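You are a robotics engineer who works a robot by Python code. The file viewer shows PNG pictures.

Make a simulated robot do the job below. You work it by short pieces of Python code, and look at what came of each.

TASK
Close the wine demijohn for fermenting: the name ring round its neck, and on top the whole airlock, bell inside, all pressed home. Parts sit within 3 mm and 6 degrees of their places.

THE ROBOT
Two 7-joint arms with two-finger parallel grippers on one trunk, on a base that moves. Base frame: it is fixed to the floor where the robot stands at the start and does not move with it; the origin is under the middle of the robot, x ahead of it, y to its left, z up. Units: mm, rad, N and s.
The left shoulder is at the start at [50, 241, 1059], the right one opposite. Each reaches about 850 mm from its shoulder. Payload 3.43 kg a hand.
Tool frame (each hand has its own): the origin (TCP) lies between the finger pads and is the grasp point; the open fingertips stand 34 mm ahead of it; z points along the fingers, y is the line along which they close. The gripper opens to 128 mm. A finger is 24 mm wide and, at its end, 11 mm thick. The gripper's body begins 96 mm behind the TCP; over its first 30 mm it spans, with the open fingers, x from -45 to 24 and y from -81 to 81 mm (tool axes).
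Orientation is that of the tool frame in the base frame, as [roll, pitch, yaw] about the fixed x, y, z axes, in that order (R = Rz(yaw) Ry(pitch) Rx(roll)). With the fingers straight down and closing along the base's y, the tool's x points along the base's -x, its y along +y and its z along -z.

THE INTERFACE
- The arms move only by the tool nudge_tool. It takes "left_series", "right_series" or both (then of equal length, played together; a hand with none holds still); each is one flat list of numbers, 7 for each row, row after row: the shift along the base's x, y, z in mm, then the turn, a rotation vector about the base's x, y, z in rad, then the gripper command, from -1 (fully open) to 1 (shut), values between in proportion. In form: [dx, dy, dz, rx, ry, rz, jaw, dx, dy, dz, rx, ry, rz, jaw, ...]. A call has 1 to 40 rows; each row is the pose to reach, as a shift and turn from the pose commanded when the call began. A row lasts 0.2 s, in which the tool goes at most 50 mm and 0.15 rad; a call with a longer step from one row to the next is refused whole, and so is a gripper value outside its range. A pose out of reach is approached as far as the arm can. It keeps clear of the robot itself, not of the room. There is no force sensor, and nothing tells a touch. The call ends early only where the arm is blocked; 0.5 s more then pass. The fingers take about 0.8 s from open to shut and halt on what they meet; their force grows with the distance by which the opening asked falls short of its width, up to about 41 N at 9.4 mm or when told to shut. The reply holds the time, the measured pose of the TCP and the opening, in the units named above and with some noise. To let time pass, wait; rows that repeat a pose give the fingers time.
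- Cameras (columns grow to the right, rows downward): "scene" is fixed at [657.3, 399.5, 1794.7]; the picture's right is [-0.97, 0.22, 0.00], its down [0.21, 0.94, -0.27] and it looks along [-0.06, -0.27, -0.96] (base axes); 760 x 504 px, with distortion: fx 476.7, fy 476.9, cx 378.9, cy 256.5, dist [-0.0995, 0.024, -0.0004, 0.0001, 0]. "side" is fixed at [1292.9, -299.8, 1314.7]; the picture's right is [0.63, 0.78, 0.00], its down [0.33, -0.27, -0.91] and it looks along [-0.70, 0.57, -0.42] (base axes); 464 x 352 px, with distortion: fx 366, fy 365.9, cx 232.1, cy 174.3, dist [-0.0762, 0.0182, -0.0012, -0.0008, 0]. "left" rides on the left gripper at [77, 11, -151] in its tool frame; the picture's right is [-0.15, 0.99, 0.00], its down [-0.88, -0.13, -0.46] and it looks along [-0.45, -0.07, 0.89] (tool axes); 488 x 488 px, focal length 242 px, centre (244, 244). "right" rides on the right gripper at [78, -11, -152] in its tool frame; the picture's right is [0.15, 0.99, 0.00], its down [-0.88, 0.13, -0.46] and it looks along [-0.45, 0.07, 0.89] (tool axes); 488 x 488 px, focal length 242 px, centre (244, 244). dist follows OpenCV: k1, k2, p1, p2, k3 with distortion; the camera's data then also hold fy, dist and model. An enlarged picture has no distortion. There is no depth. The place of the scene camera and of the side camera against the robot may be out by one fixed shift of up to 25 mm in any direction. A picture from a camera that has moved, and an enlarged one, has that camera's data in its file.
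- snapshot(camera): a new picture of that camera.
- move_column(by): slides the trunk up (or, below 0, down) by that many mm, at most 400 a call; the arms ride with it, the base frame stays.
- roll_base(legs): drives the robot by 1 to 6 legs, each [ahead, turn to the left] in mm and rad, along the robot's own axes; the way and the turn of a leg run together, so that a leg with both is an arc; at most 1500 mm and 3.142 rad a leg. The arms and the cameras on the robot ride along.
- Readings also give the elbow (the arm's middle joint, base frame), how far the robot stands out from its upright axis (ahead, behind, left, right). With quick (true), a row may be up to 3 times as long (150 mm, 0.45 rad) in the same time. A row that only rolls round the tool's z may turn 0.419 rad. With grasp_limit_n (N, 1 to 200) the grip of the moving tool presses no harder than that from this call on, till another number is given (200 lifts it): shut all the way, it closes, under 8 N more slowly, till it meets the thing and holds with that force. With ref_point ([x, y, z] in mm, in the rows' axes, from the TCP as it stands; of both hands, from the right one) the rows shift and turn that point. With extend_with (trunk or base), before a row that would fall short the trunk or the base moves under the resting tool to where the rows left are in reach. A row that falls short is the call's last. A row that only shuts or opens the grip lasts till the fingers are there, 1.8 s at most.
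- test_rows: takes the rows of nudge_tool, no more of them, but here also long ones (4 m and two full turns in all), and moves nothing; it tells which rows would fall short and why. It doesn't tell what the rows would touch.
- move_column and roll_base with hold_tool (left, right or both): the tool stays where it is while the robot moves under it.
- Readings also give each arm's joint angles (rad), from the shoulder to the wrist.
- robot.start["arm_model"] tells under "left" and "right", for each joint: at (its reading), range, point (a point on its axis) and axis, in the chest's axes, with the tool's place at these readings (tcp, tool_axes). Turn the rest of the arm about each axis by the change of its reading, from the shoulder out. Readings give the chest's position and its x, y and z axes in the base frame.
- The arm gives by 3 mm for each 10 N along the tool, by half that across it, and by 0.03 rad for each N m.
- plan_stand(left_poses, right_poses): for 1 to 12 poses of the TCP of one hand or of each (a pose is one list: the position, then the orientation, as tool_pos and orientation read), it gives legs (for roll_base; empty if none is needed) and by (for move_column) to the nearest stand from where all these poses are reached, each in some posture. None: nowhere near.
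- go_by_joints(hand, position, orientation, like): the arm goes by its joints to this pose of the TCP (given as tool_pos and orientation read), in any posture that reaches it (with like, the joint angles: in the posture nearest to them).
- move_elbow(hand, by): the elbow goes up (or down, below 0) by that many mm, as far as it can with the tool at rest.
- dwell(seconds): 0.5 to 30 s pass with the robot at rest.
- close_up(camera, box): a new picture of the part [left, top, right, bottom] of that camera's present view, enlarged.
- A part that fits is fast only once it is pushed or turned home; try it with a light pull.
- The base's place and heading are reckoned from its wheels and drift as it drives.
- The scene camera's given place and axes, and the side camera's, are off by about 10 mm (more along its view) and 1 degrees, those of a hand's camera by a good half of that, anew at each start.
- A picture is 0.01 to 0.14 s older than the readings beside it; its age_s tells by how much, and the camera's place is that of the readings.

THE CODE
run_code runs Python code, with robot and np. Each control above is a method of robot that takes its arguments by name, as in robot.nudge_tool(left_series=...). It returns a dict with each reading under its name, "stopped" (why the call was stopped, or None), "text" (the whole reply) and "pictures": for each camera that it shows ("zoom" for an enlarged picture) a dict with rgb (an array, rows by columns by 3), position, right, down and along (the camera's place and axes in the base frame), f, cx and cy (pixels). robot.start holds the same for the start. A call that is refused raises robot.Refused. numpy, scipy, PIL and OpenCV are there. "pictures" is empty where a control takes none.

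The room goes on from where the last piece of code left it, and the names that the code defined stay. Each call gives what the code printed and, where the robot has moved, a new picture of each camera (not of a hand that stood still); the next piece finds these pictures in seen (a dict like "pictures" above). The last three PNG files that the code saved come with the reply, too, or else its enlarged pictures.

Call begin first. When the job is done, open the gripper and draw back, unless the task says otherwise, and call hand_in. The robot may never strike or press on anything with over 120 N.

Request:
begin()

```text
The code runs in /workdir/runs/start0.
clock: 0.0
left_tool_pos: [347.1, 270.6, 1224.9]
left_orientation: [-3.14, 0.003, -3.141]
left_opening: 127.9
left_joint angles: [-0.192, 2.56, 0.806, 1.353, -0.602, 2.011, -2.595]
left_elbow: [115.8, 399.1, 1318.4]
right_tool_pos: [371.0, -29.9, 1183.4]
right_orientation: [3.14, 0.001, 3.141]
right_opening: 128.1
right_joint angles: [2.361, 0.173, -1.485, 1.194, -0.867, 2.011, -1.92]
right_elbow: [268.1, -274.5, 1278.9]
trunk travel left (down, up): [-230.0, 171.0]
robot x, y, heading: [-2.6, -0.8, -0.003]
stands out: [416.0, 280.0, 474.0, 339.0]
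chest position: [0.0, 0.3, 1058.1]
chest axes: [[1.0, 0.0, 0.0], [0.0, 1.0, 0.0], [0.0, 0.0, 1.0]]
at 0 s; pictures: scene, right, left, side
```

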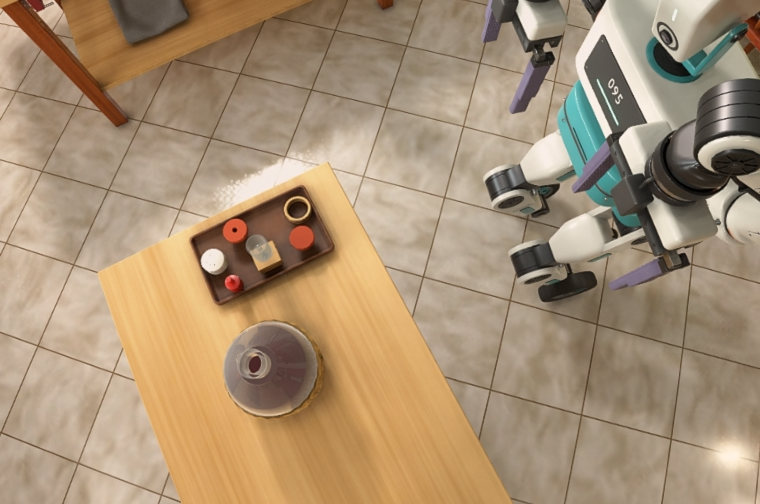

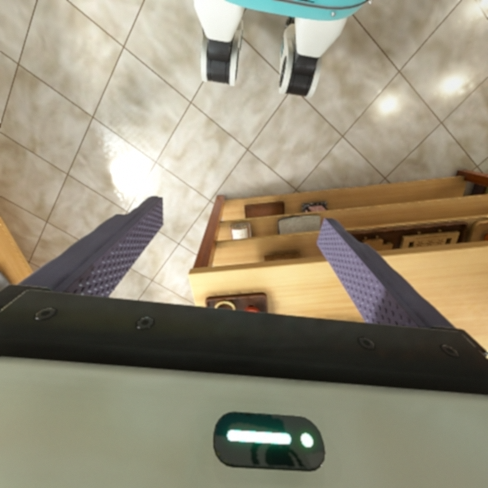

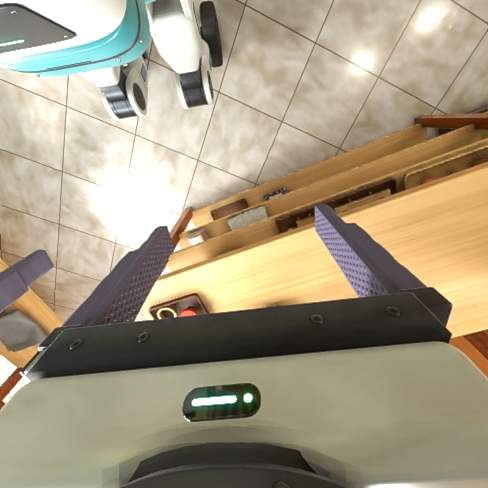

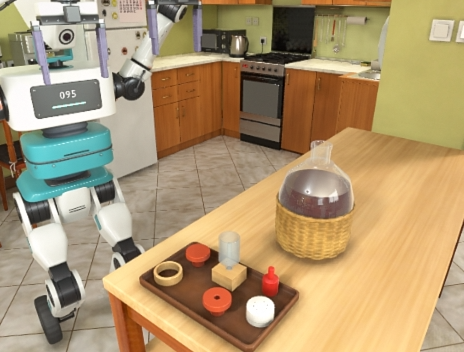

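```python
from PIL import Image
def save(p,name):
    Image.fromarray(p['rgb']).save(name)
z1=robot.close_up(camera='scene',box=[180,175,345,315])['pictures']['zoom']; save(z1,'a.png')
z2=robot.close_up(camera='side',box=[130,215,310,352])['pictures']['zoom']; save(z2,'b.png')
z3=robot.close_up(camera='side',box=[255,125,375,270])['pictures']['zoom']; save(z3,'c.png')
for z in (z1,z2,z3):
    print({k:(v if k!='rgb' else v.shape) for k,v in z.items()})
print({k:v for k,v in robot.start.items() if k not in('pictures','text')})
for c,z in robot.start['pictures'].items():
    print(c,{k:(v if k!='rgb' else v.shape) for k,v in z.items()})
```

```text
{'position': array([ 657.3,  399.5, 1794.7]), 'right': array([-0.9748,  0.2232,  0.    ]), 'down': array([ 0.2147,  0.9375, -0.2739]), 'along': array([-0.0611, -0.267 , -0.9618]), 'f': 1684.9, 'cx': 798.6, 'cy': 293.7, 'age_s': 0.118, 'rgb': (505, 760, 3)}
{'position': array([1292.9, -299.8, 1314.7]), 'right': array([0.6298, 0.7767, 0.    ]), 'down': array([ 0.3272, -0.2653, -0.9069]), 'along': array([-0.7044,  0.5712, -0.4213]), 'f': 916.7, 'cx': 262.9, 'cy': -102.2, 'age_s': 0.096, 'rgb': (354, 464, 3)}
{'position': array([1292.9, -299.8, 1314.7]), 'right': array([0.6298, 0.7767, 0.    ]), 'down': array([ 0.3272, -0.2653, -0.9069]), 'along': array([-0.7044,  0.5712, -0.4213]), 'f': 880.0, 'cx': 29.4, 'cy': 119.8, 'age_s': 0.096, 'rgb': (354, 464, 3)}
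{'stopped': None, 'clock': 0.0, 'left_tool_pos': [347.1, 270.6, 1224.9], 'left_orientation': [-3.14, 0.003, -3.141], 'left_opening': 127.9, 'left_joint angles': [-0.192, 2.56, 0.806, 1.353, -0.602, 2.011, -2.595], 'left_elbow': [115.8, 399.1, 1318.4], 'right_tool_pos': [371.0, -29.9, 1183.4], 'right_orientation': [3.14, 0.001, 3.141], 'right_opening': 128.1, 'right_joint angles': [2.361, 0.173, -1.485, 1.194, -0.867, 2.011, -1.92], 'right_elbow': [268.1, -274.5, 1278.9], 'trunk travel left (down, up)': [-230.0, 171.0], 'robot x, y, heading': [-2.6, -0.8, -0.003], 'stands out': [416.0, 280.0, 474.0, 339.0], 'chest position': [0.0, 0.3, 1058.1], 'chest axes': [[1.0, 0.0, 0.0], [0.0, 1.0, 0.0], [0.0, 0.0, 1.0]], 'arm_model': {'left': {'at': [-0.19199, 2.55987, 0.80599, 1.3528, -0.60161, 2.00992, -2.59478], 'range': [[-1.15192, 2.96706], [-0.40143, 2.56563], [-2.56563, 2.56563], [0.03491, 2.51327], [-2.86234, 2.86234], [-2.00713, 2.00713], [-3.00197, 3.00197]], 'point': [[50.0, 176.8, 0.0], [50.0, 241.2, 0.0], [64.8, 292.2, 76.3], [114.5, 399.4, 259.4], [188.5, 367.6, 315.4], [346.0, 271.8, 402.8], [346.1, 271.7, 347.8]], 'axis': [[0.0, -1.0, 0.0], [0.9816, 0.0, -0.1909], [-0.1595, -0.5494, -0.8202], [0.6357, 0.5785, -0.5111], [-0.7719, 0.4698, -0.4283], [0.5198, 0.8543, 0.0004], [-0.0031, 0.0015, 1.0]], 'slides': [False, False, False, False, False, False, False], 'tcp': [346.7, 271.4, 166.8], 'tool_axes': [[-1.0, -0.0001, -0.0031], [-0.0001, 1.0, -0.0015], [0.0031, -0.0015, -1.0]]}, 'right': {'at': [2.36213, 0.17261, -1.48458, 1.19468, -0.86743, 2.00992, -1.91916], 'range': [[-1.15192, 2.96706], [-0.40143, 2.56563], [-2.56563, 2.56563], [0.03491, 2.51327], [-2.86234, 2.86234], [-2.00713, 2.00713], [-3.00197, 3.00197]], 'point': [[50.0, -176.7, 0.0], [50.0, -241.1, 0.0], [114.4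, -257.1, 65.2], [265.8, -274.8, 220.9], [308.0, -203.6, 273.6], [371.0, -30.2, 360.7], [371.1, -30.1, 305.7]], 'axis': [[0.0, -1.0, 0.0], [0.7113, 0.0, -0.7028], [0.6924, -0.1717, 0.7008], [-0.7191, -0.0848, 0.6897], [0.3092, 0.8498, 0.4269], [-0.9397, 0.3419, 0.0001], [0.0006, 0.0018, -1.0]], 'slides': [False, False, False, False, False, False, False], 'tcp': [371.2, -29.8, 124.7], 'tool_axes': [[-1.0, 0.0007, -0.0006], [0.0007, 1.0, 0.0018], [0.0006, 0.0018, -1.0]]}}}
scene {'position': array([ 657.3,  399.5, 1794.7]), 'right': array([-0.9748,  0.2232,  0.    ]), 'down': array([ 0.2147,  0.9375, -0.2739]), 'along': array([-0.0611, -0.267 , -0.9618]), 'f': 476.7, 'cx': 378.9, 'cy': 256.5, 'fy': 476.9, 'dist': array([-0.0995,  0.024 , -0.0004,  0.0001,  0.    ]), 'model': 'radial', 'age_s': 0.118, 'rgb': (504, 760, 3)}
right {'position': array([ 293.8,  -40.9, 1336.2]), 'right': array([-0.1456,  0.9893,  0.0022]), 'down': array([0.8804, 0.1286, 0.4564]), 'along': array([ 0.4513,  0.0684, -0.8897]), 'f': 242.1, 'cx': 244.0, 'cy': 244.0, 'age_s': 0.035, 'rgb': (488, 488, 3)}
left {'position': array([ 268.5,  283.2, 1376.4]), 'right': array([ 0.1461,  0.9892, -0.0016]), 'down': array([ 0.8795, -0.1291,  0.4579]), 'along': array([ 0.4528, -0.0684, -0.889 ]), 'f': 242.1, 'cx': 244.0, 'cy': 244.0, 'age_s': 0.033, 'rgb': (488, 488, 3)}
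side {'position': array([1292.9, -299.8, 1314.7]), 'right': array([0.6298, 0.7767, 0.    ]), 'down': array([ 0.3272, -0.2653, -0.9069]), 'along': array([-0.7044,  0.5712, -0.4213]), 'f': 366.0, 'cx': 232.1, 'cy': 174.3, 'fy': 365.9, 'dist': array([-0.0762,  0.0182, -0.0012, -0.0008,  0.    ]), 'model': 'radial', 'age_s': 0.096, 'rgb': (352, 464, 3)}
at 0 s; pictures: a.png, b.png, c.png
```

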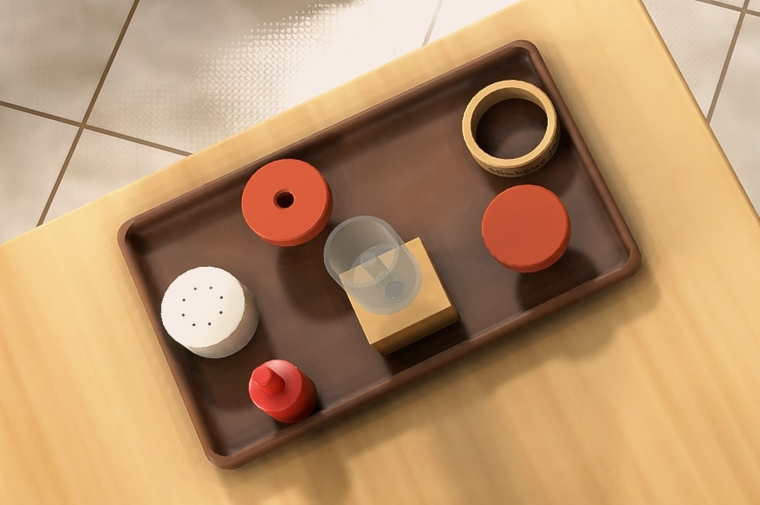

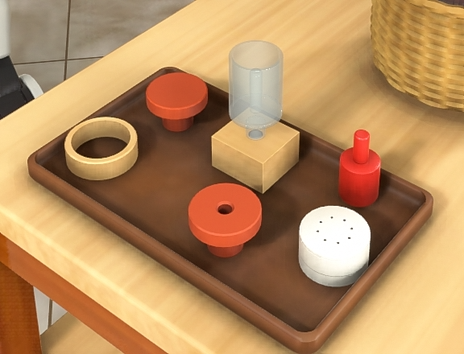

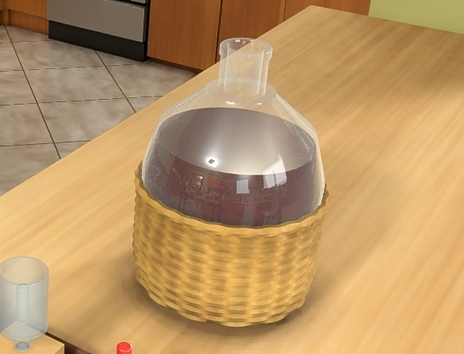

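```python
import cv2
from scipy.spatial.transform import Rotation as Rot
Z={}
def zoom(cam,box,name,show=True):
    z=robot.close_up(camera=cam,box=box)['pictures']['zoom']; Z[name]=z
    im=Image.fromarray(z['rgb'])
    if show: im.resize((im.width*2,im.height*2),Image.LANCZOS).save(name+'.png')
    print(name,z['f'],z['cx'],z['cy'],z['rgb'].shape)
    return z
zoom('side',[195,225,285,295],'s1')
zoom('side',[195,270,285,335],'s2')
zoom('side',[282,130,362,190],'s3')
```

```text
s1 1818.1 191.9 -252.4 (354, 464, 3)
s2 1854.5 190.9 -481.7 (354, 464, 3)
s3 2086.9 -285.3 259.2 (354, 464, 3)
at 0 s; pictures: s1.png, s2.png, s3.png
```

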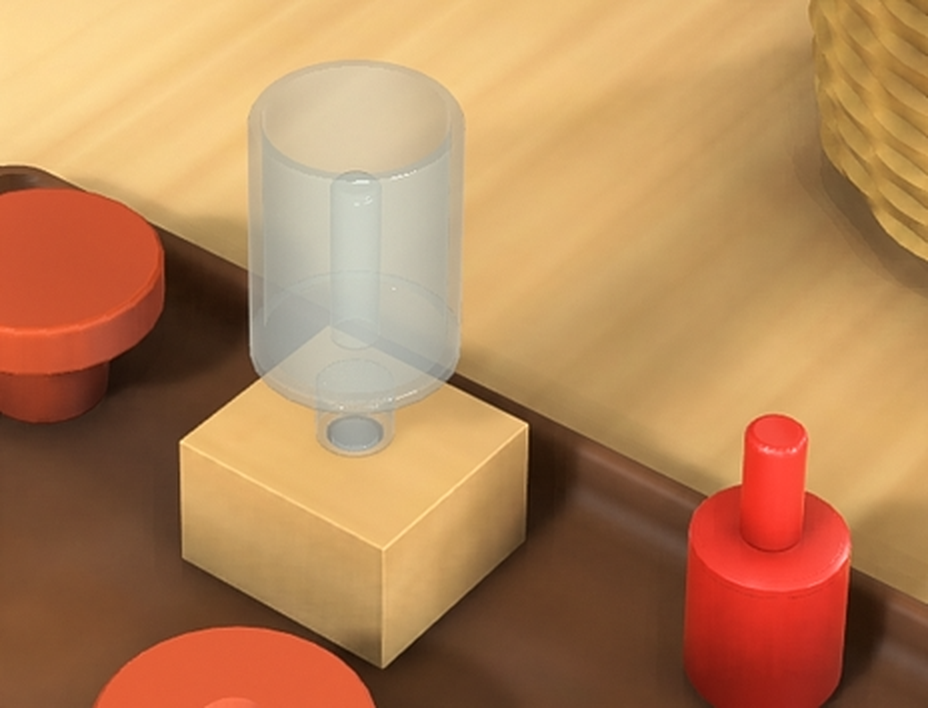

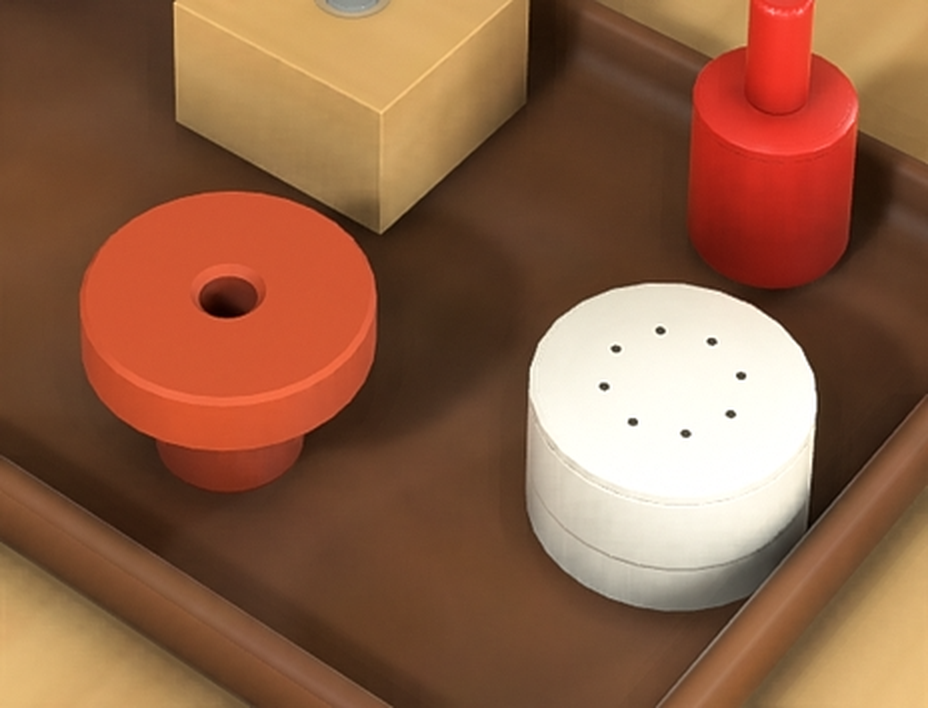

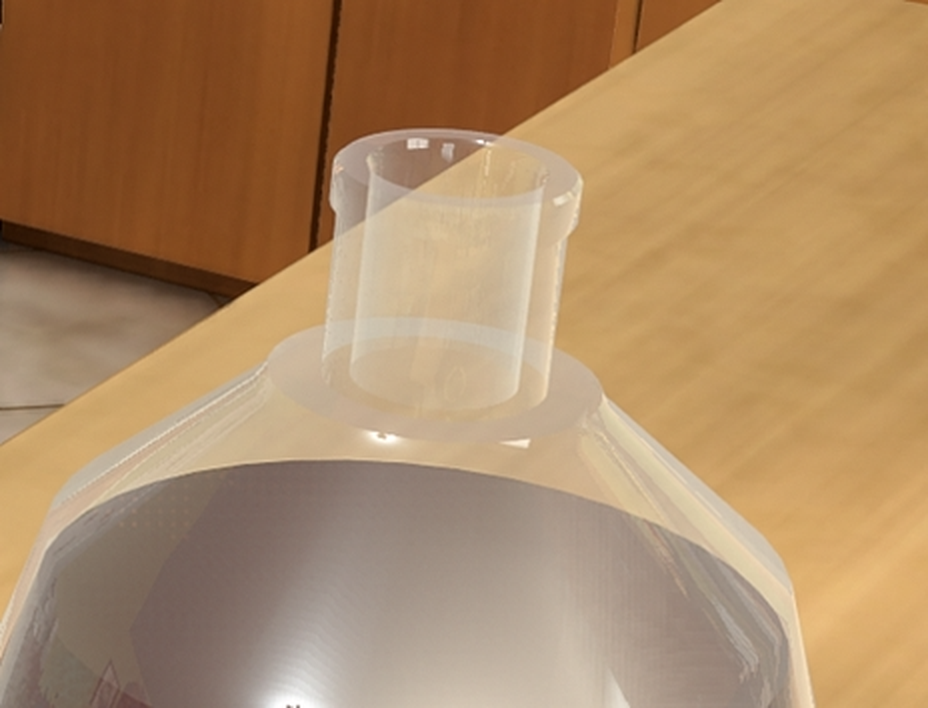

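```python
zoom('scene',[190,210,310,300],'t1')
zoom('scene',[210,330,310,400],'t2')
zoom('side',[140,235,225,300],'s4')
```

```text
t1 2628.2 1099.9 260.5 (505, 760, 3)
t2 3304.4 1218.1 -512.0 (505, 760, 3)
s4 1944.0 498.8 -323.6 (354, 464, 3)
at 0 s; pictures: t1.png, t2.png, s4.png
```

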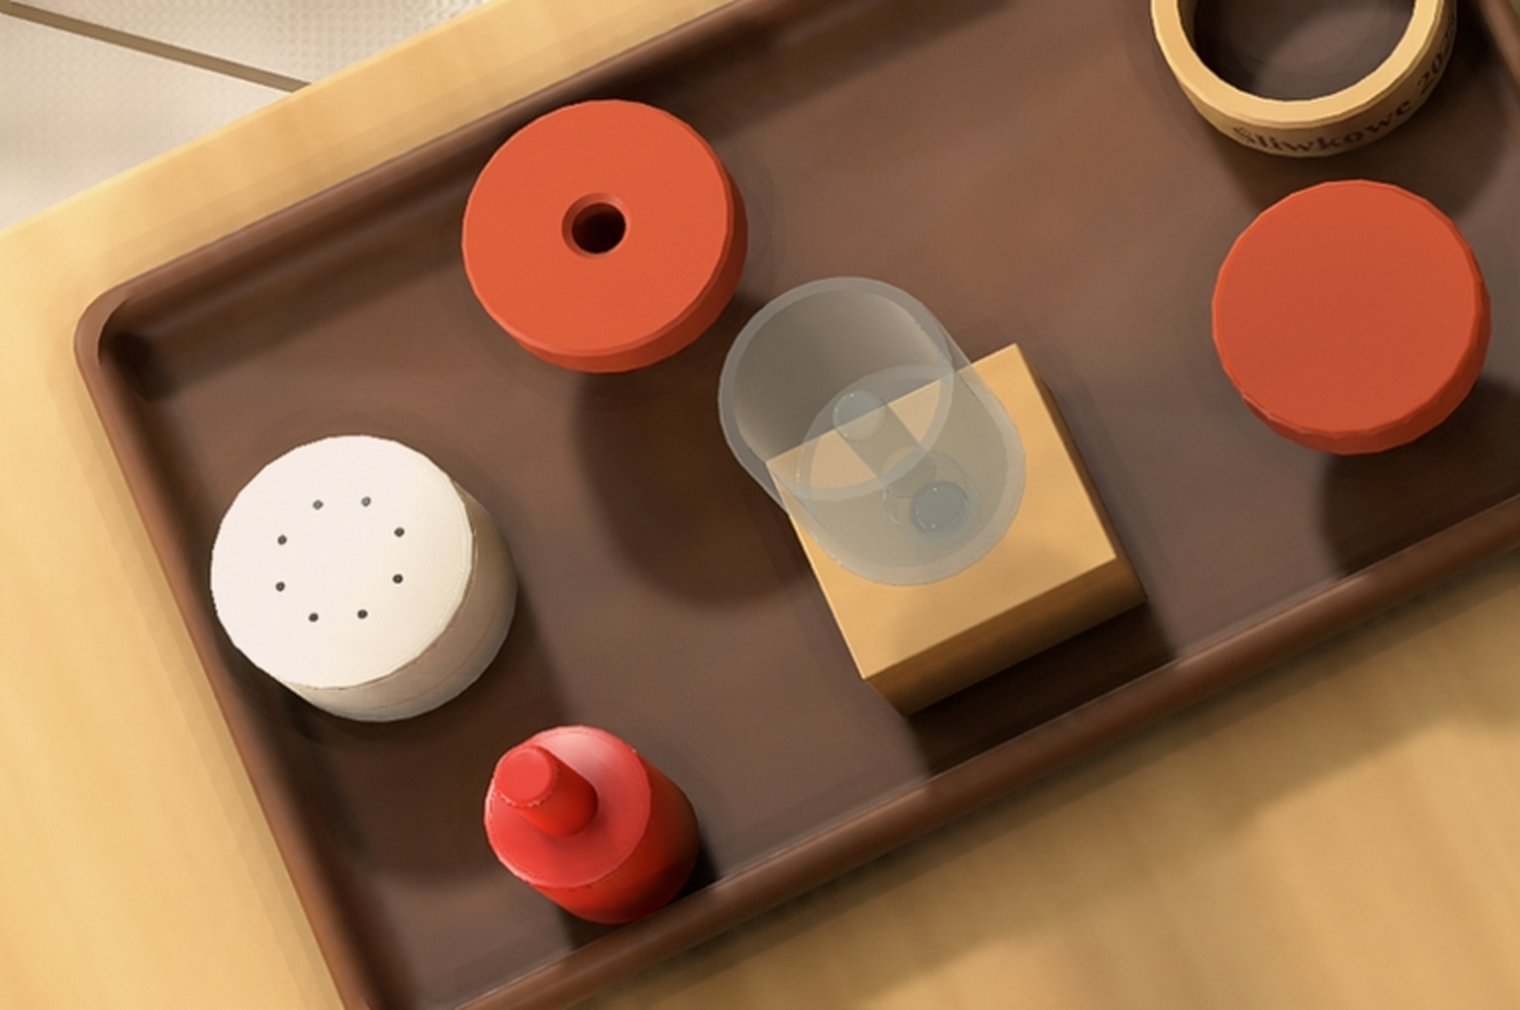

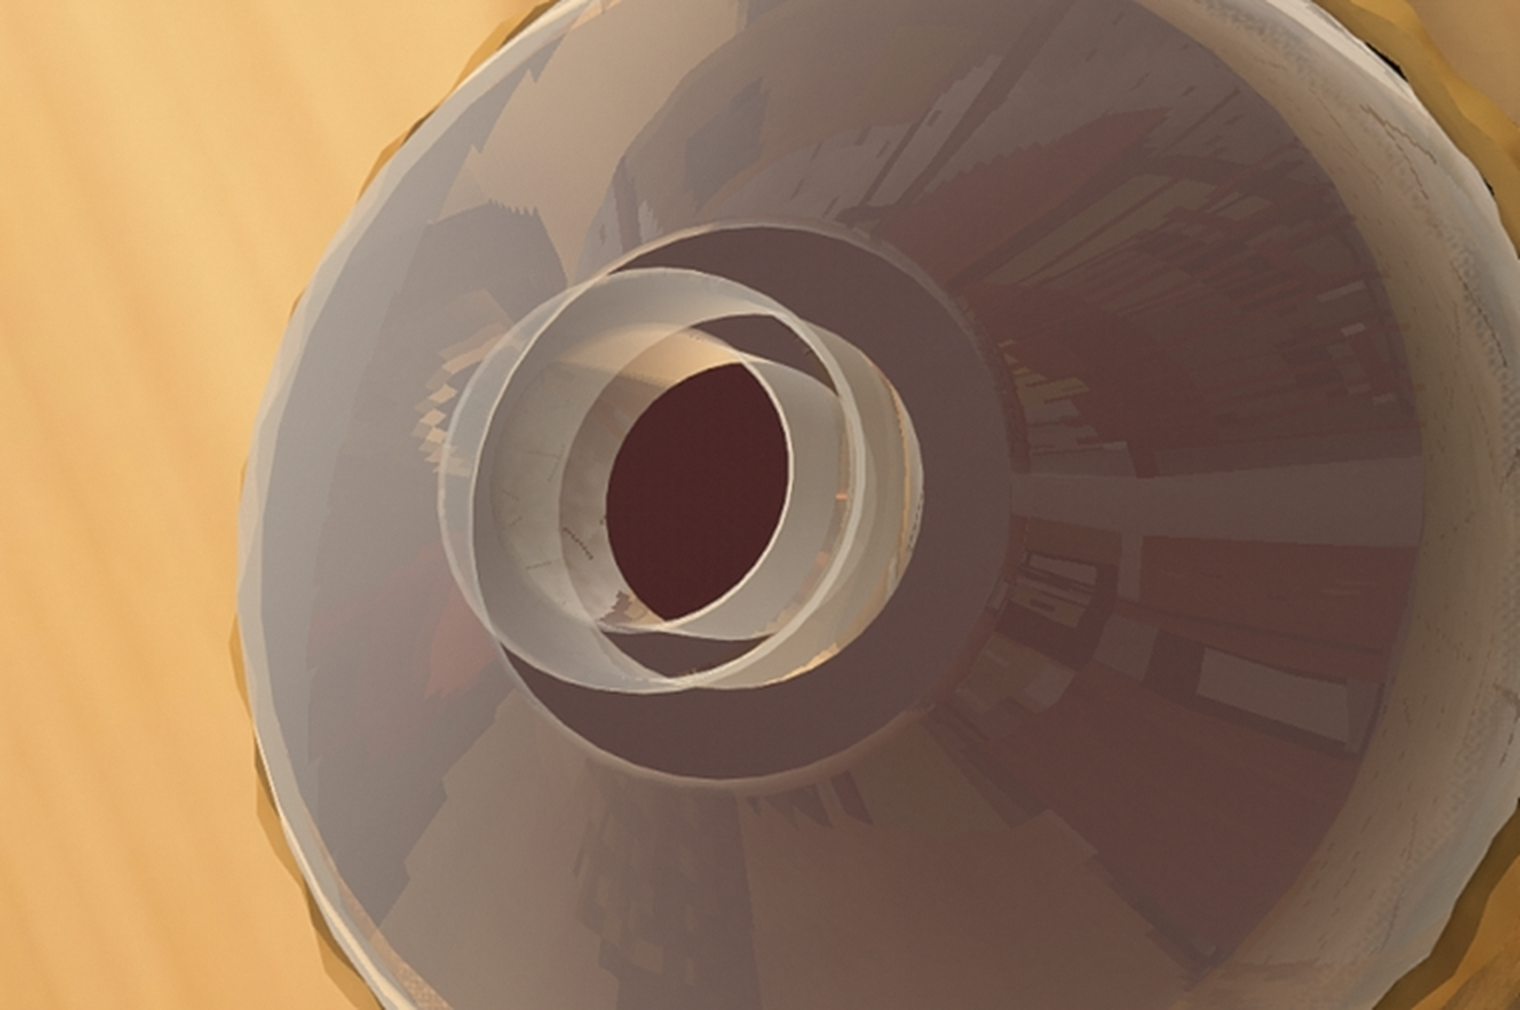

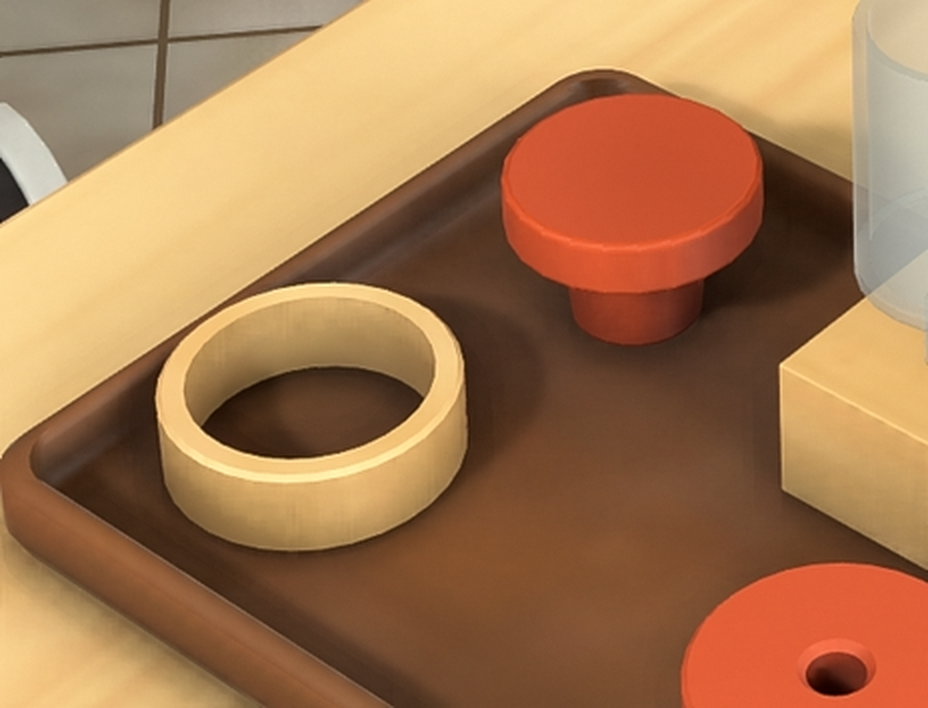

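```python
def ray(z,u,v,s=2):
    u=(u+0.5)/s-0.5; v=(v+0.5)/s-0.5
    x=(u-z['cx'])/z['f']; y=(v-z['cy'])/z.get('fy',z['f'])
    if 'dist' in z:
        p=cv2.undistortPoints(np.array([[[x,y]]],float),np.eye(3),np.array(z['dist']))[0,0]; x,y=p
    d=np.array(z['along'])+x*np.array(z['right'])+y*np.array(z['down'])
    return np.array(z['position'],float),d/np.linalg.norm(d)
def tri(*rs):
    A=np.zeros((3,3));b=np.zeros(3)
    for o,d in rs:
        M=np.eye(3)-np.outer(d,d);A+=M;b+=M@o
    p=np.linalg.solve(A,b)
    return p,[np.linalg.norm(np.cross(p-o,d)) for o,d in rs]
def onz(r,zz):
    o,d=r; return o+d*(zz-o[2])/d[2]
np.set_printoptions(precision=2,suppress=True,linewidth=160)
print('bung',tri(ray(Z['t1'],595,227),ray(Z['s2'],228,291)))
print('lid',tri(ray(Z['t1'],340,560),ray(Z['s2'],673,381)))
print('bell',tri(ray(Z['t1'],527,775),ray(Z['s1'],776,432)))
print('cup',tri(ray(Z['t1'],837,387),ray(Z['s1'],356,118)))
print('blockc',tri(ray(Z['t1'],767,462),ray(Z['s1'],384,548)))
print('blockc2',tri(ray(Z['t1'],864,679),ray(Z['s1'],528,424)))
print('blockc3',tri(ray(Z['t1'],1017,344),ray(Z['s1'],180,441)))
print('blockc2b',tri(ray(Z['t1'],905,716),ray(Z['s1'],526,540)))
print('solid',tri(ray(Z['t1'],1347,305),ray(Z['s4'],632,170)))
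print('ring',tri(ray(z1,510,125,1),ray(Z['s4'],310,377)))
print('neck',tri(ray(Z['t2'],645,480),ray(Z['s3'],457,168)))
print('neckb',tri(ray(Z['t2'],742,502),ray(Z['s3'],435,378)))
s=robot.start['pictures']
print('table corner',tri(ray(s['scene'],328,162,1),ray(s['side'],102,278,1)))
```

```text
bung (array([883.56,   1.51, 830.48]), [np.float64(3.8982285472183418), np.float64(3.8982285472186318)])
lid (array([942.93,  54.76, 821.87]), [np.float64(3.4964440871721134), np.float64(3.4964440871720575)])
bell (array([905.92, 115.03, 853.57]), [np.float64(2.6413528472046157), np.float64(2.6413528472046557)])
cup (array([829.41,  72.09, 903.87]), [np.float64(2.493449750901394), np.float64(2.493449750901172)])
blockc (array([859.62,  55.31, 826.19]), [np.float64(3.0077871426656295), np.float64(3.0077871426655136)])
blockc2 (array([848.42, 102.17, 825.54]), [np.float64(2.6818636931000923), np.float64(2.6818636931000186)])
blockc3 (array([808.98,  42.63, 826.63]), [np.float64(2.9100777173428445), np.float64(2.910077717342677)])
blockc2b (array([848.05, 102.23, 794.91]), [np.float64(2.3935580429360983), np.float64(2.3935580429358403)])
solid (array([745.44,  51.16, 831.06]), [np.float64(2.194166522371188), np.float64(2.194166522371148)])
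ring (array([743.65, -22.1 , 814.91]), [np.float64(3.616290101300093), np.float64(3.6162901013002005)])
neck (array([ 841.39,  315.4 , 1044.42]), [np.float64(0.6768114732035434), np.float64(0.6768114732036075)])
neckb (array([ 841.33,  315.69, 1001.52]), [np.float64(0.5920090153405579), np.float64(0.5920090153406153)])
table corner (array([ 655.85, -132.74,  791.78]), [np.float64(4.415446447270491), np.float64(4.415446447270326)])
at 0 s; pictures: none, as the robot has not moved
```

```python
for uv in [(328,162),(510,503),(97,272),(180,503)]:
    print(uv,onz(ray(s['scene'],*uv,1),790))
print('knee',tri(ray(s['scene'],486,183,1),ray(s['side'],68,303,1)))
def size(z,px,P,s=2): return px/s/z['f']*np.dot(np.array(P)-z['position'],z['along'])
def width(z,a,b,P,s=2):
    # diameter of vertical cylinder whose silhouette passes a and b, at axis P
    r1=ray(z,*a,s);r2=ray(z,*b,s)
    d1=r1[1][:2]/np.linalg.norm(r1[1][:2]);d2=r2[1][:2]/np.linalg.norm(r2[1][:2])
    ang=np.arccos(d1@d2); D=np.linalg.norm((np.array(P)-r1[0])[:2])
    return 2*D*np.sin(ang/2)
print('ring o',width(Z['s4'],(157,400),(466,380),[743.6,-22,815]),'i',width(Z['s4'],(184,385),(435,368),[743.6,-22,815]))
print('bung o',width(Z['s2'],(80,310),(377,310),[883.6,1.5,830]),'plug',width(Z['s2'],(157,445),(303,445),[883.6,1.5,830]),'hole',width(Z['s2'],(199,297),(258,297),[883.6,1.5,830]),width(Z['s2'],(191,292),(265,292),[883.6,1.5,830]))
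print('lid',width(Z['s2'],(528,400),(817,400),[943,55,822]))
print('bell',width(Z['s1'],(688,550),(851,550),[906,115,850]),width(Z['s1'],(744,450),(808,450),[906,115,850]))
print('cup',width(Z['s1'],(248,125),(466,125),[829,72,900]),width(Z['s1'],(263,120),(450,120),[829,72,900]),'tube',width(Z['s1'],(331,220),(381,220),[829,72,900]),'collar',width(Z['s1'],(317,425),(395,425),[829,72,900]))
print('neck',width(Z['s3'],(332,175),(582,190),[841,315,1044]),width(Z['s3'],(368,175),(545,190),[841,315,1044]),width(Z['s3'],(327,300),(558,300),[841,315,1044]))
th=0.245
def pose(p,yaw=th): return list(p)+[np.pi,0,np.pi+yaw]
P=[pose(p) for p in [(744,-22,835),(884,1,850),(943,55,840),(906,115,870),(829,72,900),(841,315,1040),(841,315,1200)]]
print(robot.plan_stand(right_poses=P)['text'])
print(robot.plan_stand(left_poses=P)['text'])
```

```text
(328, 162) [ 658.13 -129.41  790.  ]
(510, 503) [454.6  669.74 790.  ]
(97, 272) [1219.16   14.64  790.  ]
(180, 503) [1091.76  528.21  790.  ]
knee (array([ 173.42, -155.02,  365.52]), [np.float64(8.992969850208151), np.float64(8.992969850208166)])
ring o 58.96234605162391 i 47.83319009656437
bung o 53.15421689208228 plug 26.69150258804166 hole 10.552752099758692 13.225222877218988
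lid 51.004728625857645
bell 31.808072746525962 12.310425975686396
cup 42.70429389989596 36.61239779808891 tube 9.931519143240092 collar 15.952571366813405
neck 45.746111277139 32.48423384397636 42.53886023437884
legs: [[0.0, 0.464], [335.4, 0.0], [0.0, 0.583]]
by: 100.0
legs: [[300.0, 0.0], [0.0, -0.524]]
by: 100.0
at 0 s; pictures: scene, side
```

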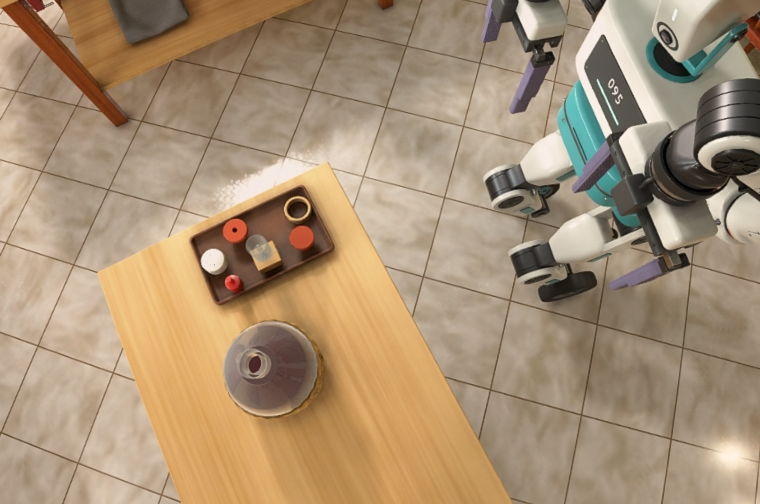

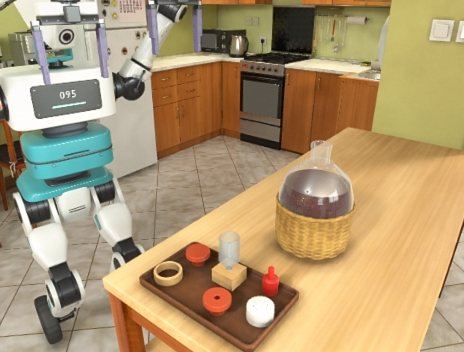

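```python
from scipy.optimize import least_squares
AM=robot.start['arm_model']
def fk(h,q):
    m=AM[h]; R=np.eye(3); t=np.zeros(3); pts=[]
    for i in range(7):
        a=np.array(m['axis'][i]);a/=np.linalg.norm(a);p=np.array(m['point'][i])
        pts.append(R@p+t)
        Ri=Rot.from_rotvec(a*(q[i]-m['at'][i])).as_matrix()
        t=R@(p-Ri@p)+t; R=R@Ri
    return R@np.array(m['tcp'])+t, R@np.array(m['tool_axes']).T, pts
def ik(h,p,Rt,q0=None,n=6,seed=0):
    m=AM[h]; rg=np.array(m['range']); rng=np.random.default_rng(seed); out=[]
    for k in range(n):
        q=np.clip(q0,rg[:,0]+1e-3,rg[:,1]-1e-3) if (k==0 and q0 is not None) else rg[:,0]+(rg[:,1]-rg[:,0])*(0.15+0.7*rng.random(7))
        def f(q):
            a,b,_=fk(h,q)
            mar=np.minimum(q-rg[:,0],rg[:,1]-q)
            return np.r_[a-p,300*Rot.from_matrix(b@Rt.T).as_rotvec(),2*np.maximum(0,0.5-mar)]
        r=least_squares(f,q,bounds=(rg[:,0],rg[:,1]),max_nfev=60)
        out.append((r.cost,np.linalg.norm(r.fun[:6]),r.x,np.minimum(r.x-rg[:,0],rg[:,1]-r.x).min()))
    out.sort(key=lambda x:x[0]); return out
def Rdown(yaw): return Rot.from_euler('xyz',[np.pi,0,np.pi+yaw]).as_matrix()
pts={'ring':(716,-201,835),'bung':(857,-212,850),'lid':(928,-175,835),'bell':(907,-108,875),'cup':(822,-131,900),'neck':(892,102,1035),'top':(892,102,1210)}
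import time;t0=time.time()
for (bu,bv,cz) in [(340,160,1200)]:
    for k,p in pts.items():
        r=ik('right',np.array(p)-[bu,bv,cz],Rdown(0),q0=np.array(AM['right']['at']),n=3)[0]
        print(bu,bv,cz,k,round(r[1],1),r[2],round(r[3],2),fk('right',r[2])[2][3])
print(time.time()-t0)
```

```text
340 160 1200 ring 0.0 [ 1.09  1.29 -1.45  1.97  1.31 -1.31  0.71] 0.54 [ 144.13 -533.54  -46.04]
340 160 1200 bung 0.0 [ 1.57  0.91 -1.95  1.37  1.65 -1.2   0.44] 0.61 [ 255.29 -474.15   -6.79]
340 160 1200 lid 0.0 [ 1.43  0.62 -1.79  0.95  1.66 -1.26  0.32] 0.74 [ 309.82 -406.6   -40.06]
340 160 1200 bell 0.0 [ 1.5   0.64 -1.75  1.21  1.6  -1.34  0.57] 0.66 [ 310.29 -409.29  -21.52]
340 160 1200 cup 0.0 [ 1.44  0.93 -1.59  1.67  1.48 -1.45  0.74] 0.55 [ 249.32 -477.84  -27.04]
340 160 1200 neck 0.0 [ 1.86  0.18 -1.84  1.11 -1.22  1.51 -2.26] 0.5 [ 347.05 -277.75   83.19]
340 160 1200 top 0.0 [ 2.2  -0.03 -2.1   0.68  2.37 -1.76  0.61] 0.24 [ 305.51 -214.8   174.71]
2.164789915084839
at 0 s; pictures: none, as the robot has not moved
```

```python
r=robot.move_column(by=150); print(r['text'])
x0,y0,h0=r['robot x, y, heading']
U=np.array([np.cos(th),np.sin(th),0]);V=np.array([-np.sin(th),np.cos(th),0]);W=np.array([0,0,1.])
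RT=np.c_[U,V,W]
g=200*U+160*V; a=np.arctan2(g[1]-y0,g[0]-x0); d=np.hypot(g[1]-y0,g[0]-x0)
r=robot.roll_base(legs=[[0,float(a-h0)],[float(d),0],[0,float(th-a)]]); print(r['text'])
```

```text
clock: 2.3
left_tool_pos: [348.1, 272.5, 1373.7]
left_orientation: [-3.14, 0.003, -3.141]
left_opening: 127.9
left_joint angles: [-0.192, 2.56, 0.805, 1.353, -0.6, 2.009, -2.595]
left_elbow: [115.4, 398.5, 1466.6]
right_tool_pos: [371.3, -30.7, 1333.3]
right_orientation: [3.14, 0.001, 3.139]
right_opening: 128.1
right_joint angles: [2.361, 0.173, -1.484, 1.194, -0.867, 2.011, -1.918]
right_elbow: [265.7, -272.9, 1426.7]
trunk travel left (down, up): [-380.0, 21.0]
robot x, y, heading: [-2.6, -0.8, -0.003]
stands out: [416.0, 280.0, 474.0, 339.0]
chest position: [-0.6, 0.6, 1207.7]
chest axes: [[1.0, 0.0, -0.0003], [0.0, 1.0, -0.0001], [0.0003, 0.0001, 1.0]]
clock: 8.5
left_tool_pos: [423.0, 554.1, 1375.9]
left_orientation: [-3.14, 0.003, -2.893]
left_opening: 127.9
left_joint angles: [-0.19, 2.56, 0.805, 1.351, -0.6, 2.011, -2.595]
left_elbow: [166.7, 618.8, 1467.2]
right_tool_pos: [520.6, 267.3, 1332.2]
right_orientation: [3.14, 0.001, -2.891]
right_opening: 128.1
right_joint angles: [2.361, 0.173, -1.482, 1.194, -0.867, 2.011, -1.918]
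right_elbow: [482.9, 2.7, 1428.6]
trunk travel left (down, up): [-379.0, 22.0]
robot x, y, heading: [158.0, 206.9, 0.248]
stands out: [416.0, 280.0, 474.0, 338.0]
chest position: [154.9, 204.5, 1208.1]
chest axes: [[0.9687, 0.2483, 0.0002], [-0.2483, 0.9687, -0.0005], [-0.0003, 0.0004, 1.0]]
at 8 s; pictures: scene, right, left, side
```

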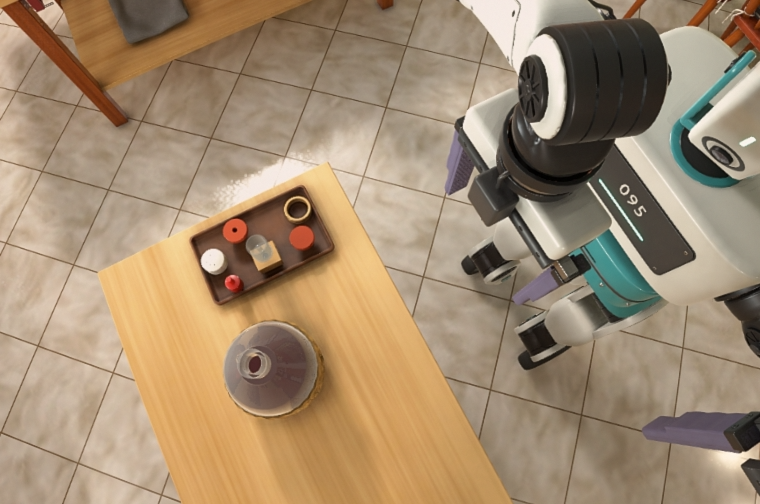

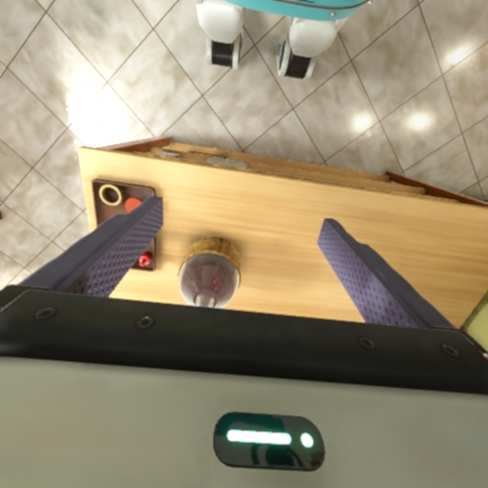

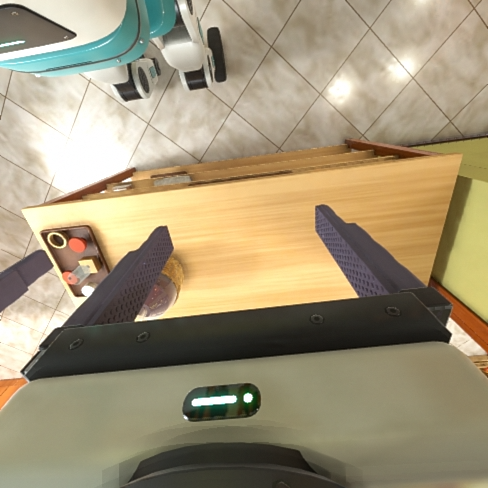

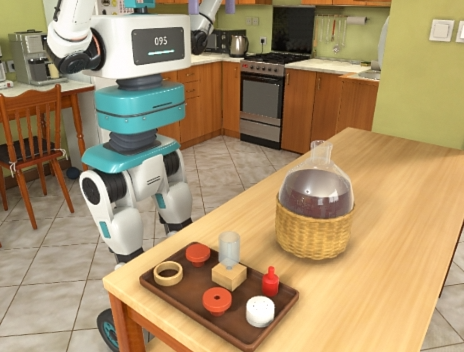

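```python
r=robot.roll_base(legs=[[145,0]]); print(r['text'])
```

```text
clock: 10.2
left_tool_pos: [560.7, 587.6, 1375.4]
left_orientation: [-3.14, 0.003, -2.893]
left_opening: 127.9
left_joint angles: [-0.19, 2.56, 0.805, 1.351, -0.6, 2.011, -2.595]
left_elbow: [304.8, 655.2, 1466.7]
right_tool_pos: [660.5, 302.4, 1332.7]
right_orientation: [3.14, 0.001, -2.889]
right_opening: 128.1
right_joint angles: [2.361, 0.173, -1.484, 1.194, -0.869, 2.011, -1.918]
right_elbow: [620.1, 39.7, 1429.3]
trunk travel left (down, up): [-379.0, 22.0]
robot x, y, heading: [292.0, 241.8, 0.252]
stands out: [417.0, 280.0, 473.0, 339.0]
chest position: [293.0, 239.0, 1208.2]
chest axes: [[0.9684, 0.2492, -0.0005], [-0.2492, 0.9684, 0.0], [0.0005, 0.0001, 1.0]]
at 10 s; pictures: scene, right, left, side
```

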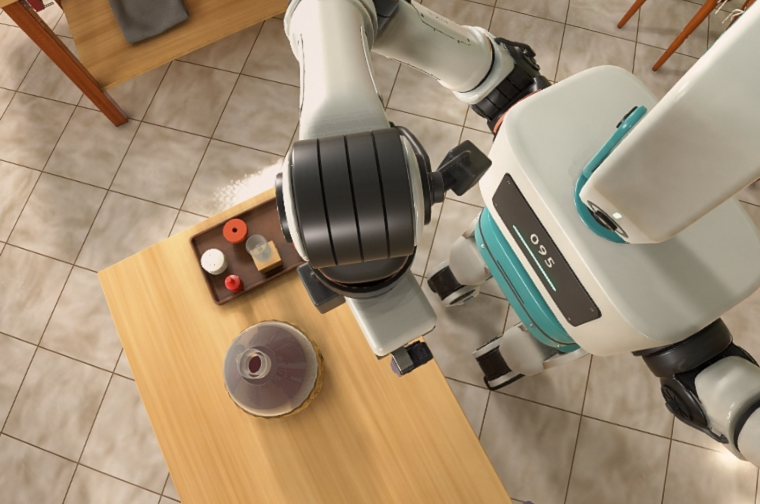

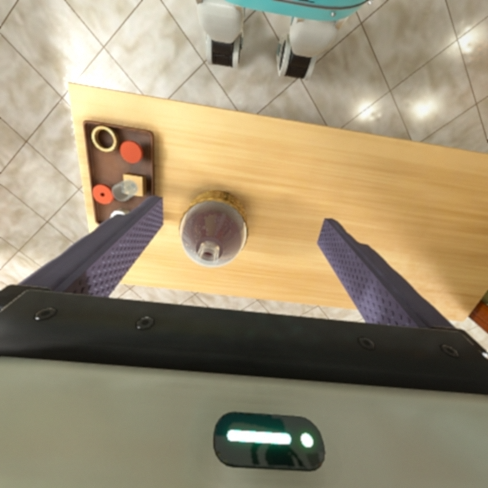

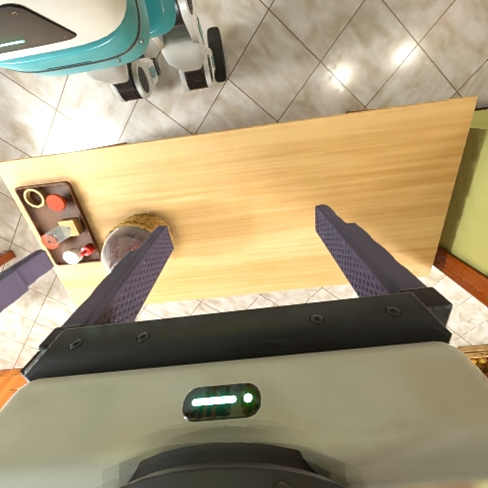

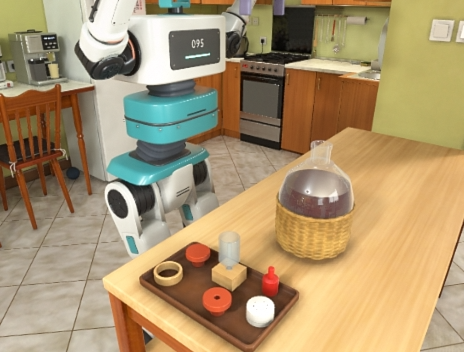

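```python
rr=[robot.snapshot(camera='right') for i in range(8)]
print(rr[0]['text']); print(rr[0].keys())
for r in rr: print(r.get('right_tool_pos'),r.get('right_orientation'),r['pictures']['right']['position'],r['pictures']['right']['along'].round(4).tolist())
```

```text
taken
dict_keys(['stopped', 'text', 'taken', 'pictures'])
None None [ 587.   270.9 1485.1] [0.4199, 0.1774, -0.89]
None None [ 587.   270.9 1485.1] [0.4199, 0.1774, -0.89]
None None [ 587.   270.9 1485.1] [0.4199, 0.1774, -0.89]
None None [ 587.   270.9 1485.1] [0.4199, 0.1774, -0.89]
None None [ 587.   270.9 1485.1] [0.4199, 0.1774, -0.89]
None None [ 587.   270.9 1485.1] [0.4199, 0.1774, -0.89]
None None [ 587.   270.9 1485.1] [0.4199, 0.1774, -0.89]
None None [ 587.   270.9 1485.1] [0.4199, 0.1774, -0.89]
at 10 s; pictures: none, as the robot has not moved
```

```python
rr=[robot.dwell(seconds=0.5) for i in range(8)]
for r in rr: print(r['right_tool_pos'],r['right_orientation'],r['left_tool_pos'],r['robot x, y, heading'],r['chest position'],r['right_joint angles'])
print(robot.snapshot(camera='right')['pictures']['right']['position'])
```

```text
[660.6, 302.4, 1332.9] [3.14, 0.001, -2.889] [560.6, 587.7, 1375.6] [292.5, 241.9, 0.252] [293.1, 239.0, 1208.2] [2.361, 0.173, -1.484, 1.194, -0.867, 2.011, -1.918]
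[660.5, 302.3, 1332.9] [3.14, 0.001, -2.889] [560.6, 587.7, 1375.6] [292.5, 241.9, 0.252] [293.0, 239.0, 1208.2] [2.361, 0.173, -1.484, 1.194, -0.867, 2.011, -1.918]
[660.5, 302.3, 1332.9] [3.14, 0.001, -2.889] [560.6, 587.7, 1375.6] [292.5, 241.9, 0.252] [293.0, 239.0, 1208.2] [2.361, 0.173, -1.484, 1.194, -0.867, 2.011, -1.918]
[660.5, 302.4, 1332.9] [3.14, 0.001, -2.889] [560.6, 587.7, 1375.6] [292.5, 241.9, 0.252] [293.1, 239.0, 1208.2] [2.361, 0.173, -1.484, 1.194, -0.867, 2.011, -1.918]
[660.5, 302.4, 1332.9] [3.14, 0.001, -2.889] [560.6, 587.7, 1375.6] [292.5, 241.9, 0.252] [293.1, 239.0, 1208.2] [2.361, 0.173, -1.484, 1.194, -0.867, 2.011, -1.918]
[660.5, 302.4, 1332.9] [3.14, 0.001, -2.889] [560.6, 587.7, 1375.6] [292.5, 241.9, 0.252] [293.1, 239.0, 1208.2] [2.361, 0.173, -1.484, 1.194, -0.867, 2.011, -1.918]
[660.5, 302.4, 1332.9] [3.14, 0.001, -2.889] [560.6, 587.7, 1375.6] [292.5, 241.9, 0.252] [293.1, 239.0, 1208.2] [2.361, 0.173, -1.484, 1.194, -0.867, 2.011, -1.918]
[660.5, 302.4, 1332.9] [3.14, 0.001, -2.889] [560.6, 587.7, 1375.6] [292.5, 241.9, 0.252] [293.1, 239.0, 1208.2] [2.361, 0.173, -1.484, 1.194, -0.867, 2.011, -1.918]
[ 587.   270.8 1485.3]
at 14 s; pictures: scene, side
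```

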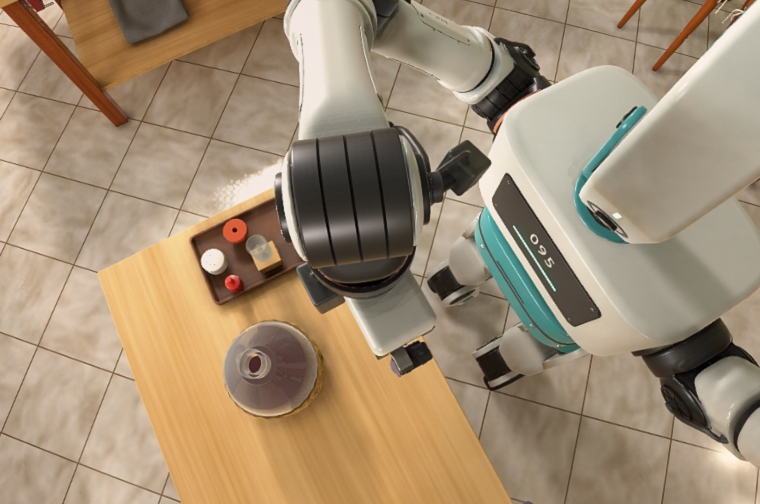

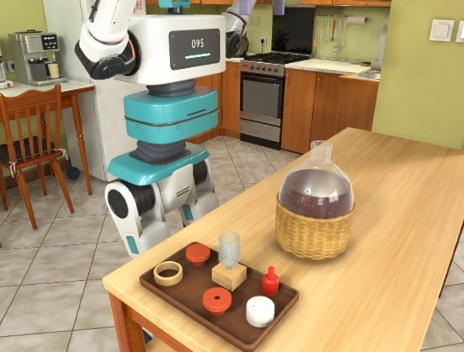

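```python
last=rr[-1]
def Rof(r,h): return Rot.from_euler('xyz',r[h+'_orientation']).as_matrix()
def Pof(r,h): return np.array(r[h+'_tool_pos'],float)
CMD={h:[Pof(last,h),Rof(last,h)] for h in('left','right')}
JAW={'left':-1.0,'right':-1.0}
def jawof(w): return float(np.clip(1-2*w/128,-1,1))
def rows_to(h,p,R,jaw,step,rstep,hold=0,smooth=True):
    p0,R0=CMD[h]; dp=np.array(p,float)-p0; rv=Rot.from_matrix(R@R0.T).as_rotvec()
    n=max(1,int(np.ceil(max(np.linalg.norm(dp)/step,np.linalg.norm(rv)/rstep))))
    ts=np.arange(1,n+1)/n
    if smooth and n>=3:
        w=np.r_[0.35,0.7,np.ones(n-1),0.7,0.35]; ts=np.cumsum(w)/w.sum()
    ts=list(ts)+[1]*hold
    return [list(dp*t)+list(rv*t)+[jaw] for t in ts]
def report(h,r):
    p=Pof(r,h);R=Rof(r,h)
    print(h,'pos',p,'err',p-CMD[h][0],'rerr(mrad)',(1000*Rot.from_matrix(R@CMD[h][1].T).as_rotvec()).round(0),'open',r[h+'_opening'],'chestz',r['chest position'][2],'stopped',r['stopped'])
def move(h,p=None,R=None,w=None,step=35,rstep=0.12,hold=0,quiet=False,test=False,**kw):
    global last
    if p is None: p=CMD[h][0]
    if R is None: R=CMD[h][1]
    jaw=JAW[h] if w is None else jawof(w)
    rows=rows_to(h,p,R,jaw,step,rstep,hold)
    assert len(rows)<=40,len(rows)
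    flat=[float(x) for row in rows for x in row]
    if test:
        t=robot.test_rows(**{h+'_series':flat}); print(t['text']); return t
    r=robot.nudge_tool(**{h+'_series':flat},**kw); last=r
    CMD[h]=[np.array(p,float),R]; JAW[h]=jaw
    if not quiet or r['stopped']: report(h,r)
    if r['stopped'] or np.linalg.norm(Pof(r,h)-CMD[h][0])>25:
        print(r['text']); raise RuntimeError('stopped')
    return r
def uvz(u,v,z): return RT@np.array([u,v,z],float)
move('right',uvz(800,-100,1250),Rdown(th),test=True)
r=move('right',uvz(800,-100,1250),Rdown(th)); print(r['text'])
r=move('right',uvz(850,-150,1010),Rdown(th)); print(r['text'])
```

```text
every row is in reach
right pos [ 800.3   97.8 1249.7] err [-0.07  0.77 -0.3 ] rerr(mrad) [-3.  5. -2.] open 128.1 chestz 1206.4 stopped None
clock: 16.9
left_tool_pos: [560.6, 587.7, 1375.5]
left_orientation: [-3.14, 0.003, -2.893]
left_opening: 127.9
left_joint angles: [-0.192, 2.562, 0.805, 1.349, -0.6, 2.012, -2.597]
left_elbow: [301.8, 650.8, 1465.9]
right_tool_pos: [800.3, 97.8, 1249.7]
right_orientation: [-3.14, -0.006, -2.899]
right_opening: 128.1
right_joint angles: [2.375, 0.703, -1.897, 1.393, -1.011, 1.894, -2.452]
right_elbow: [619.8, -117.4, 1382.7]
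right joints allow a turn about the tool's z of: [5.585, -0.524]
trunk travel left (down, up): [-379.0, 22.0]
robot x, y, heading: [292.4, 241.9, 0.252]
stands out: [505.0, 280.0, 473.0, 497.0]
chest position: [293.7, 238.8, 1206.4]
chest axes: [[0.9684, 0.2493, 0.0], [-0.2493, 0.9684, 0.0], [0.0, 0.0, 1.0]]
right pos [ 861.    62.5 1008.9] err [-0.    1.85 -1.1 ] rerr(mrad) [-3.  5. -2.] open 128.1 chestz 1207.5 stopped None
clock: 19.7
left_tool_pos: [560.5, 587.7, 1375.6]
left_orientation: [-3.14, 0.003, -2.893]
left_opening: 127.9
left_joint angles: [-0.19, 2.559, 0.805, 1.354, -0.6, 2.009, -2.595]
left_elbow: [304.9, 653.8, 1467.0]
right_tool_pos: [861.0, 62.5, 1008.9]
right_orientation: [-3.14, -0.006, -2.899]
right_opening: 128.1
right_joint angles: [1.986, 0.859, -2.063, 1.548, -1.297, 1.419, -2.534]
right_elbow: [651.7, -144.6, 1290.7]
right joints allow a turn about the tool's z of: [5.585, -0.349]
trunk travel left (down, up): [-379.0, 22.0]
robot x, y, heading: [292.4, 241.9, 0.252]
stands out: [555.0, 280.0, 474.0, 536.0]
chest position: [293.5, 238.8, 1207.5]
chest axes: [[0.9684, 0.2493, 0.0001], [-0.2493, 0.9684, 0.0], [-0.0001, 0.0, 1.0]]
at 20 s; pictures: scene, right, side
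```

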